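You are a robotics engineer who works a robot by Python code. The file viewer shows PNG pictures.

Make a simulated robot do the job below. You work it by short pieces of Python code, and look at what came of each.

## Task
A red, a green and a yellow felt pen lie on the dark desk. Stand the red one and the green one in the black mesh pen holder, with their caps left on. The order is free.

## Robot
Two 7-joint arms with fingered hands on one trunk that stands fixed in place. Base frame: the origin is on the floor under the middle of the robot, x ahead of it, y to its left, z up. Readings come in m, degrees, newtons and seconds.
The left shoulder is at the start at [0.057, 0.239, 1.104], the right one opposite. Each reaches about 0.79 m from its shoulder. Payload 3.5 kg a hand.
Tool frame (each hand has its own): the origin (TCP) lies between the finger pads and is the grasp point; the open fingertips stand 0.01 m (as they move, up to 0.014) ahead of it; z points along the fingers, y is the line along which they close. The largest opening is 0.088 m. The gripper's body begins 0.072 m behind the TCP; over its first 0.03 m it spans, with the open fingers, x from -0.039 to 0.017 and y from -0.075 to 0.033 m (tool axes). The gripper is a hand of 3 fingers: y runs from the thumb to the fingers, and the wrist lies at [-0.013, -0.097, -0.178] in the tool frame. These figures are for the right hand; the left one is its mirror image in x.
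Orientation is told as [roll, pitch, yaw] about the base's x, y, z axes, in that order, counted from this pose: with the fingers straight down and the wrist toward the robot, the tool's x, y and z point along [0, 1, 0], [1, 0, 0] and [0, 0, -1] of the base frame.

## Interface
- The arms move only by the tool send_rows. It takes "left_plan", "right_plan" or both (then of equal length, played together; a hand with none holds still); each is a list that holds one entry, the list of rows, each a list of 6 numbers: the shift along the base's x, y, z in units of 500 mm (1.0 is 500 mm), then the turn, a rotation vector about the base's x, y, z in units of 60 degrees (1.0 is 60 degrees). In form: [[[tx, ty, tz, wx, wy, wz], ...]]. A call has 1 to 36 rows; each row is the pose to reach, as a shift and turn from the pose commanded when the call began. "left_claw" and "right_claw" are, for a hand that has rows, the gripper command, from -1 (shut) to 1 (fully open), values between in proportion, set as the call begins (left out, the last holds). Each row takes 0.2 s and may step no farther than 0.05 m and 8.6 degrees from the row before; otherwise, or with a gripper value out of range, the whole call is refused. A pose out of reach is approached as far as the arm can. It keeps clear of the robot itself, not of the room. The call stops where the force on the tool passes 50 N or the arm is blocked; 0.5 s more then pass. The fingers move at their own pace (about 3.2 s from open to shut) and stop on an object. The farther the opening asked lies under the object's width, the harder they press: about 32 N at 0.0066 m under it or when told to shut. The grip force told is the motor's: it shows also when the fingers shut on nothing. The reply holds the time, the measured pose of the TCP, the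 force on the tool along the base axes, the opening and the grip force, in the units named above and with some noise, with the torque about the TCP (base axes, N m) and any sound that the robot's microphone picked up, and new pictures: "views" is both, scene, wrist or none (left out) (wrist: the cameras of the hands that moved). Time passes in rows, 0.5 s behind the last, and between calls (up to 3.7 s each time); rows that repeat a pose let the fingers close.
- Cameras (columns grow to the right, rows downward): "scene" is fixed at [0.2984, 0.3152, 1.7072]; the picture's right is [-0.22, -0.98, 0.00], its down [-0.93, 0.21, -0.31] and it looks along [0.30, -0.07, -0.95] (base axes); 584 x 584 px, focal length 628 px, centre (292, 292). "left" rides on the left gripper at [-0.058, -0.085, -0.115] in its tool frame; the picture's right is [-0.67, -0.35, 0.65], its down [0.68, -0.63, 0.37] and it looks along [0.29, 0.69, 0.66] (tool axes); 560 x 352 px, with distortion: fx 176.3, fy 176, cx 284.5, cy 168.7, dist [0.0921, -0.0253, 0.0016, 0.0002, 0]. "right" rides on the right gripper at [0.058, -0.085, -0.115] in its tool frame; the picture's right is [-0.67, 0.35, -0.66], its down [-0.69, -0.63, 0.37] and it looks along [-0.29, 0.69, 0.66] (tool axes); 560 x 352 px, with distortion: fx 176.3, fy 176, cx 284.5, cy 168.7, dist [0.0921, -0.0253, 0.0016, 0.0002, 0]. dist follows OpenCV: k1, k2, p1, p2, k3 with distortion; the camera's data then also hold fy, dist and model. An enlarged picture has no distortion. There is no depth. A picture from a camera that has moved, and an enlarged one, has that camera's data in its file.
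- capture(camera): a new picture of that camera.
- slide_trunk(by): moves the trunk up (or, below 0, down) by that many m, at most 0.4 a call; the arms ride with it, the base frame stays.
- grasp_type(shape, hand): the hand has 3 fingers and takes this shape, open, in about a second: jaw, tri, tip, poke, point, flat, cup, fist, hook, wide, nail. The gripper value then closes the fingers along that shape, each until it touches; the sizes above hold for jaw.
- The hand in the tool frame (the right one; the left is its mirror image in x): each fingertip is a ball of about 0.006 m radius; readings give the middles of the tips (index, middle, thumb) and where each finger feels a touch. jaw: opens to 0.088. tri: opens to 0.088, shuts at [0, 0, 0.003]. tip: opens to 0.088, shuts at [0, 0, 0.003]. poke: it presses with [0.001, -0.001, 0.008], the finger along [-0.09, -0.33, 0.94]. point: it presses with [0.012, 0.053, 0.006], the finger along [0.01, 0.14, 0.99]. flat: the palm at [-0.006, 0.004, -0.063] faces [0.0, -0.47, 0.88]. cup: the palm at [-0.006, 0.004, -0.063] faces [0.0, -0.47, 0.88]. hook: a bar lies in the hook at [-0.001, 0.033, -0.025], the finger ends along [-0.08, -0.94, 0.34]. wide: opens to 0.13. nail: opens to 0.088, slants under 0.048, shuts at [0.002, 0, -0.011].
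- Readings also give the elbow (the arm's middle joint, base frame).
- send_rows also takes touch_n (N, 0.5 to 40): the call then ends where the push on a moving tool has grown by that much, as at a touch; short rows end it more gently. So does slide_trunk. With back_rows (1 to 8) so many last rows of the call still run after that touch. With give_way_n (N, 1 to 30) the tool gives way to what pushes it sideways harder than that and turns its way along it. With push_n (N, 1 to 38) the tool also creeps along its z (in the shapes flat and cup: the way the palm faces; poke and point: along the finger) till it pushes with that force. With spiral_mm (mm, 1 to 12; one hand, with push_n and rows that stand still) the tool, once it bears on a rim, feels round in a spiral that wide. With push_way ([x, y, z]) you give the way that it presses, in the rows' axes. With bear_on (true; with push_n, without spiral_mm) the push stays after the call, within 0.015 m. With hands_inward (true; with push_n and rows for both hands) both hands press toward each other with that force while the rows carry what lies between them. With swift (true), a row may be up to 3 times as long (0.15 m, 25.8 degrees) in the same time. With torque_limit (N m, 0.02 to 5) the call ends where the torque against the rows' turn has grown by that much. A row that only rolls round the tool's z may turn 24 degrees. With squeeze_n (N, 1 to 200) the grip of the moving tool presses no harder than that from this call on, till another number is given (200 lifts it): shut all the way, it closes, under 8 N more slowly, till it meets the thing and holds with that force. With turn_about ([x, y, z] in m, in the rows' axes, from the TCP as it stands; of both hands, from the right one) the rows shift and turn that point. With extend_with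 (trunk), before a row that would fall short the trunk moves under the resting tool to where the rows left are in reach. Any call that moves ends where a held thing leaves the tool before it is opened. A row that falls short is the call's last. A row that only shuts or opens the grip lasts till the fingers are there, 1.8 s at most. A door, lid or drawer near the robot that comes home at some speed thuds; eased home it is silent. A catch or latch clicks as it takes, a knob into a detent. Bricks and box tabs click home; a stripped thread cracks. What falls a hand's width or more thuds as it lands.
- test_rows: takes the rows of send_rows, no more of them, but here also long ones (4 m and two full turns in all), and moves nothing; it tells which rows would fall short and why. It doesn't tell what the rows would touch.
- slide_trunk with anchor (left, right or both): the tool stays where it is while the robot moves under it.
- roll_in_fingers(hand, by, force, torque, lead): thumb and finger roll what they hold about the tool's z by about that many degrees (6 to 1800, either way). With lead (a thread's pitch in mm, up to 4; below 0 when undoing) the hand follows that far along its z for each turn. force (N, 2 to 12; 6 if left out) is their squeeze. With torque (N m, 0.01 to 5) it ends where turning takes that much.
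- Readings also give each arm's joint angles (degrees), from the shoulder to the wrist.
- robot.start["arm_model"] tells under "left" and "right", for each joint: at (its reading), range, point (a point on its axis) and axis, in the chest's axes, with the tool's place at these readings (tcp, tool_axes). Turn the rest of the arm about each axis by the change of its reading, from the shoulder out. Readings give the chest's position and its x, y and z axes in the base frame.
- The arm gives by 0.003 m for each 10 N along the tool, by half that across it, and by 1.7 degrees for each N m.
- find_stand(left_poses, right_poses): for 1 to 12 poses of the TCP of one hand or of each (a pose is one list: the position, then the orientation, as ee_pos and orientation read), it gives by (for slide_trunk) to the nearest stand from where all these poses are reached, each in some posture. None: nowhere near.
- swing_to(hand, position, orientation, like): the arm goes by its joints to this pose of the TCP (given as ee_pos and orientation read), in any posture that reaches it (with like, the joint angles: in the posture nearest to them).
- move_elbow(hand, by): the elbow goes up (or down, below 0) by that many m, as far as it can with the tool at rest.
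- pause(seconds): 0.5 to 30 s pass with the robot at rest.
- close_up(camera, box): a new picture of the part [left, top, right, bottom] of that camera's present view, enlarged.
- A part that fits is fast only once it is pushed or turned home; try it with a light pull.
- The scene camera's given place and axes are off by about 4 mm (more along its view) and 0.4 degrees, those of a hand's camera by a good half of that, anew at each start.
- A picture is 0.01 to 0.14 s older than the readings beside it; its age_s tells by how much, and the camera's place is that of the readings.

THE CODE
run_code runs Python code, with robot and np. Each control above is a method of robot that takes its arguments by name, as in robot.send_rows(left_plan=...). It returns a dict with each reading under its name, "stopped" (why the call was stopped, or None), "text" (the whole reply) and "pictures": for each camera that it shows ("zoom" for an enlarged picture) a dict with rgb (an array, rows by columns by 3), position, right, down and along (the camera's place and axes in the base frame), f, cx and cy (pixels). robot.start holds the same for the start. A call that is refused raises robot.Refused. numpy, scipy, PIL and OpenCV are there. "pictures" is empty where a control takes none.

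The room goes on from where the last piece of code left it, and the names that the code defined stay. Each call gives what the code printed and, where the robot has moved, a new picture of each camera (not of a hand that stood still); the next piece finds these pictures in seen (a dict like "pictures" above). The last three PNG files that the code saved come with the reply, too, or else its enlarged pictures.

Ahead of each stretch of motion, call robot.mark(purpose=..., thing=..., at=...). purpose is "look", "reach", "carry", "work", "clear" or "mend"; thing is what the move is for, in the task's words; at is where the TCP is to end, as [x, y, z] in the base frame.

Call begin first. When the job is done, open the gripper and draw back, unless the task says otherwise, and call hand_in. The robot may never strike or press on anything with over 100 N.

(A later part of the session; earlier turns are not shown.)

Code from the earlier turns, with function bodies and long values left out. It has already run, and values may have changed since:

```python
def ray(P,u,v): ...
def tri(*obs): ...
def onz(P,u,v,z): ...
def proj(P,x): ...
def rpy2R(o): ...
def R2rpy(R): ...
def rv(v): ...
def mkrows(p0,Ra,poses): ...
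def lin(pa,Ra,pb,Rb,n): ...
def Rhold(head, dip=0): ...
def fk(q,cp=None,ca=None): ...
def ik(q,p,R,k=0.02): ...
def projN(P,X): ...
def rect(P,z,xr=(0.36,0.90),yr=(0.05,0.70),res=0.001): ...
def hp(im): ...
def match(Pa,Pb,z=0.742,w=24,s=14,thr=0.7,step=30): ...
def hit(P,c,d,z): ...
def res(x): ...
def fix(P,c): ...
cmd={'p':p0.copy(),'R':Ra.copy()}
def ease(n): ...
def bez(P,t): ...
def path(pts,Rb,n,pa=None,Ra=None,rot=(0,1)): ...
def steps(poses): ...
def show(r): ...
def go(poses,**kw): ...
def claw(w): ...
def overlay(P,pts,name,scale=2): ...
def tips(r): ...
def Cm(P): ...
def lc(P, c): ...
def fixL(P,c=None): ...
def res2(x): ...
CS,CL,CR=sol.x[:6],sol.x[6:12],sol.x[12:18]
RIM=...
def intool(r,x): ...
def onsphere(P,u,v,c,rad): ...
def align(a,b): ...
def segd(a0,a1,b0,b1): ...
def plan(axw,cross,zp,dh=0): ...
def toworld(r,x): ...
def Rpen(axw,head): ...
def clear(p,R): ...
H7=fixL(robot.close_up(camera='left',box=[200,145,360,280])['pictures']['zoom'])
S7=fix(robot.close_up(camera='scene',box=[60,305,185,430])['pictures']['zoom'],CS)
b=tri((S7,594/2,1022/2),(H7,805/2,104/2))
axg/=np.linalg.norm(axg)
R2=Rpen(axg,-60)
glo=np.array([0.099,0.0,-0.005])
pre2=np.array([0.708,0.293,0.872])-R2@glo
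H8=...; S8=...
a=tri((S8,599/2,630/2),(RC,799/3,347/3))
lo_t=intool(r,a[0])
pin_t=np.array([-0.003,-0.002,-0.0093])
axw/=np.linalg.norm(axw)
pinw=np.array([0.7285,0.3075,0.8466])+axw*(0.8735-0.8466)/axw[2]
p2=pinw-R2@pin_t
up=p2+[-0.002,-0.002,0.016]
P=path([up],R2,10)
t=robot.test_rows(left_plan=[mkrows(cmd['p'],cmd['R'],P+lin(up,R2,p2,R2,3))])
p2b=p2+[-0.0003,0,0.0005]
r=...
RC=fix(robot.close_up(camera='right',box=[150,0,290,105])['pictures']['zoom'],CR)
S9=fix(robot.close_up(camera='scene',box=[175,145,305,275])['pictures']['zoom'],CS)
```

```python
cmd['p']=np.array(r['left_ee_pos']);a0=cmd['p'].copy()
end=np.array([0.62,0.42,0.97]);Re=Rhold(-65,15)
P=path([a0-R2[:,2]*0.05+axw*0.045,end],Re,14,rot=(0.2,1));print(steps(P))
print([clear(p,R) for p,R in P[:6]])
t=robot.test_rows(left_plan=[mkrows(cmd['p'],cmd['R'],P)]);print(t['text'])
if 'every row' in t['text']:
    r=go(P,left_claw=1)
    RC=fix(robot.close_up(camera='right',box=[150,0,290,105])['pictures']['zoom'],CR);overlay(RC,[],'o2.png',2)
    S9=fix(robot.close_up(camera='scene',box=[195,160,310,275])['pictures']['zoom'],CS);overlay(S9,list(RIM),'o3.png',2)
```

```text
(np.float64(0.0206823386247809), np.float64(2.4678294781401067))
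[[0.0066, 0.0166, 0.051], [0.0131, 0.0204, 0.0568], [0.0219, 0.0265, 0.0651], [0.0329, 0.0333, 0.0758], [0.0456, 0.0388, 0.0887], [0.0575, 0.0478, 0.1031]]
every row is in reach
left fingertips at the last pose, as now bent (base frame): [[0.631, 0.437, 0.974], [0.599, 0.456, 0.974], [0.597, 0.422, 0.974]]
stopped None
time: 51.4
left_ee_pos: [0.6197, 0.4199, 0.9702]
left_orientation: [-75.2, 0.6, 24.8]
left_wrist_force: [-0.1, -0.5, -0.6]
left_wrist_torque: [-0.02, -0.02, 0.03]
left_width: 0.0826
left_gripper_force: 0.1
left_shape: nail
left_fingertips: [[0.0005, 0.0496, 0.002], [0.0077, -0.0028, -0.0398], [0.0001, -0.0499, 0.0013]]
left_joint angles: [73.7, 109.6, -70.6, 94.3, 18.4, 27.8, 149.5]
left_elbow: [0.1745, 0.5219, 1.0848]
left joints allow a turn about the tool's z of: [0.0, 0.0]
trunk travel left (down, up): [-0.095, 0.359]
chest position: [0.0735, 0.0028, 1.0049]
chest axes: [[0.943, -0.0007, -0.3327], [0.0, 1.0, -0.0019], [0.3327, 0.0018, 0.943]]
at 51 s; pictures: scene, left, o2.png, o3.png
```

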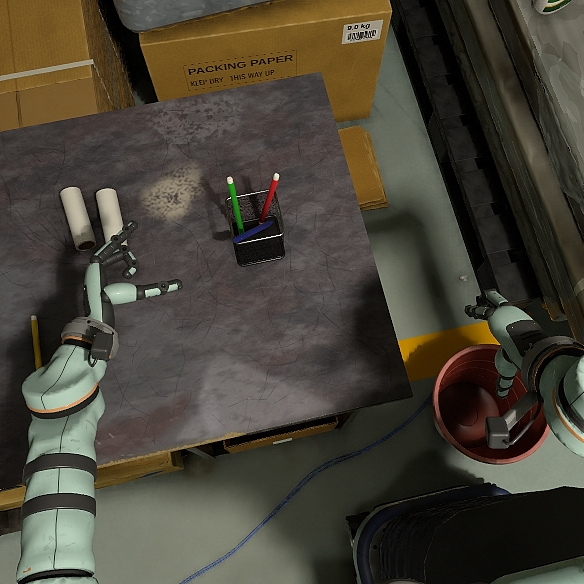

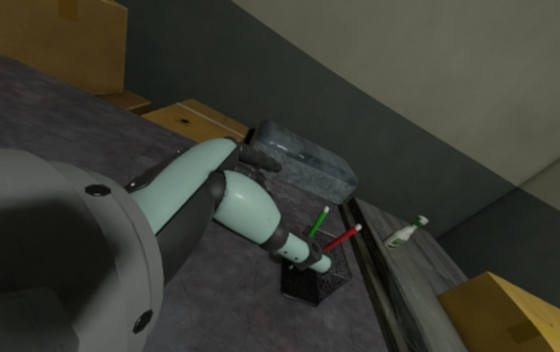

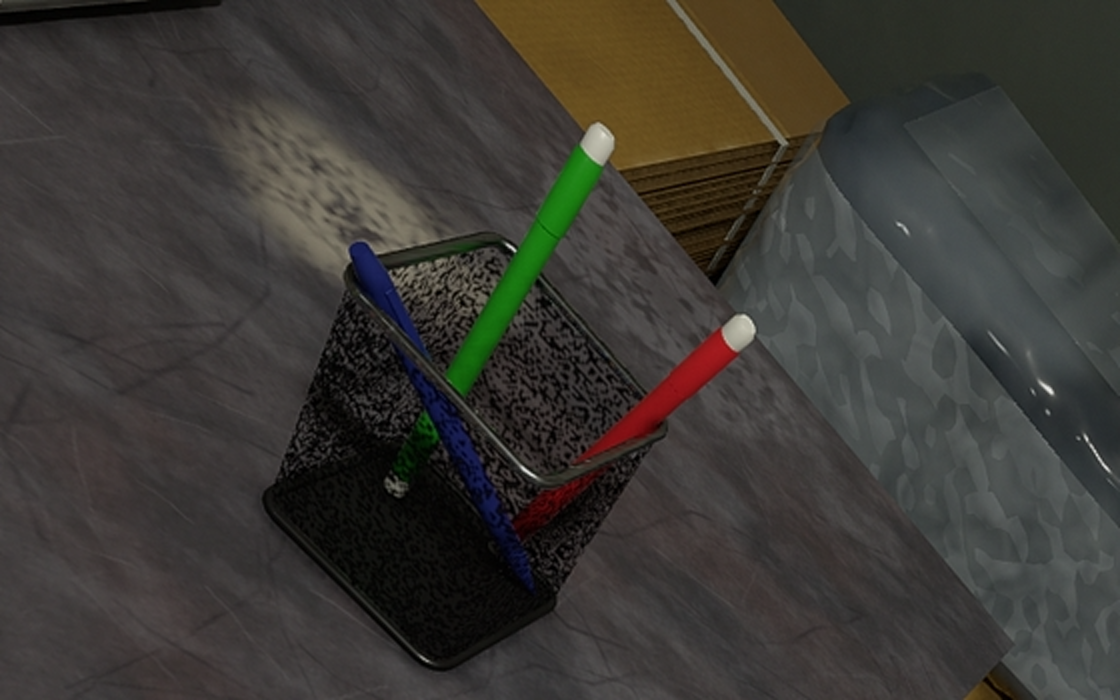

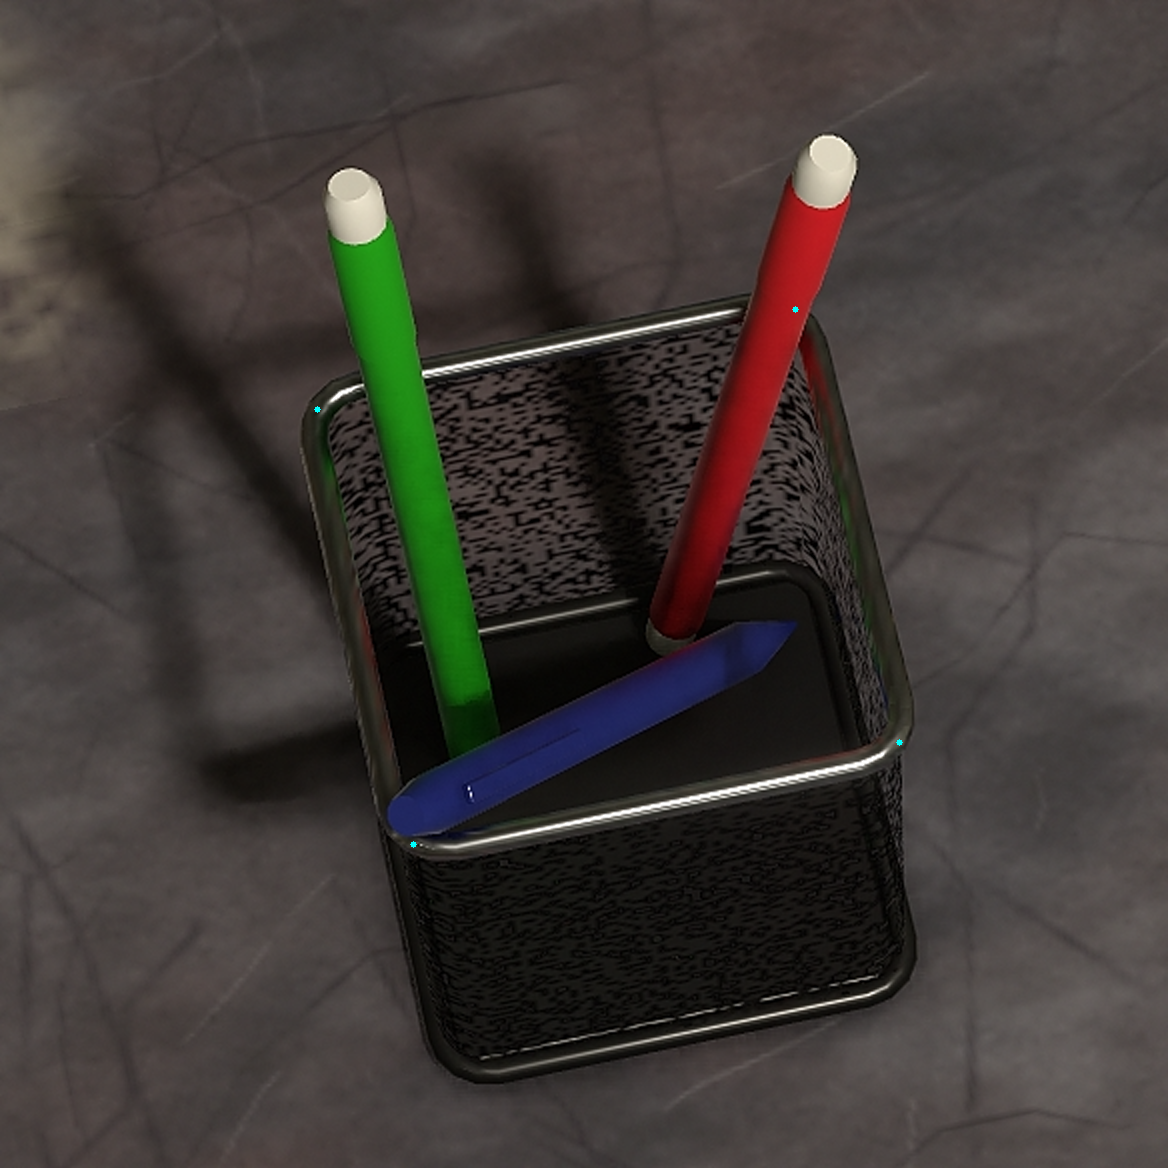

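Request:
hand_in()

```text
Handed in.
```

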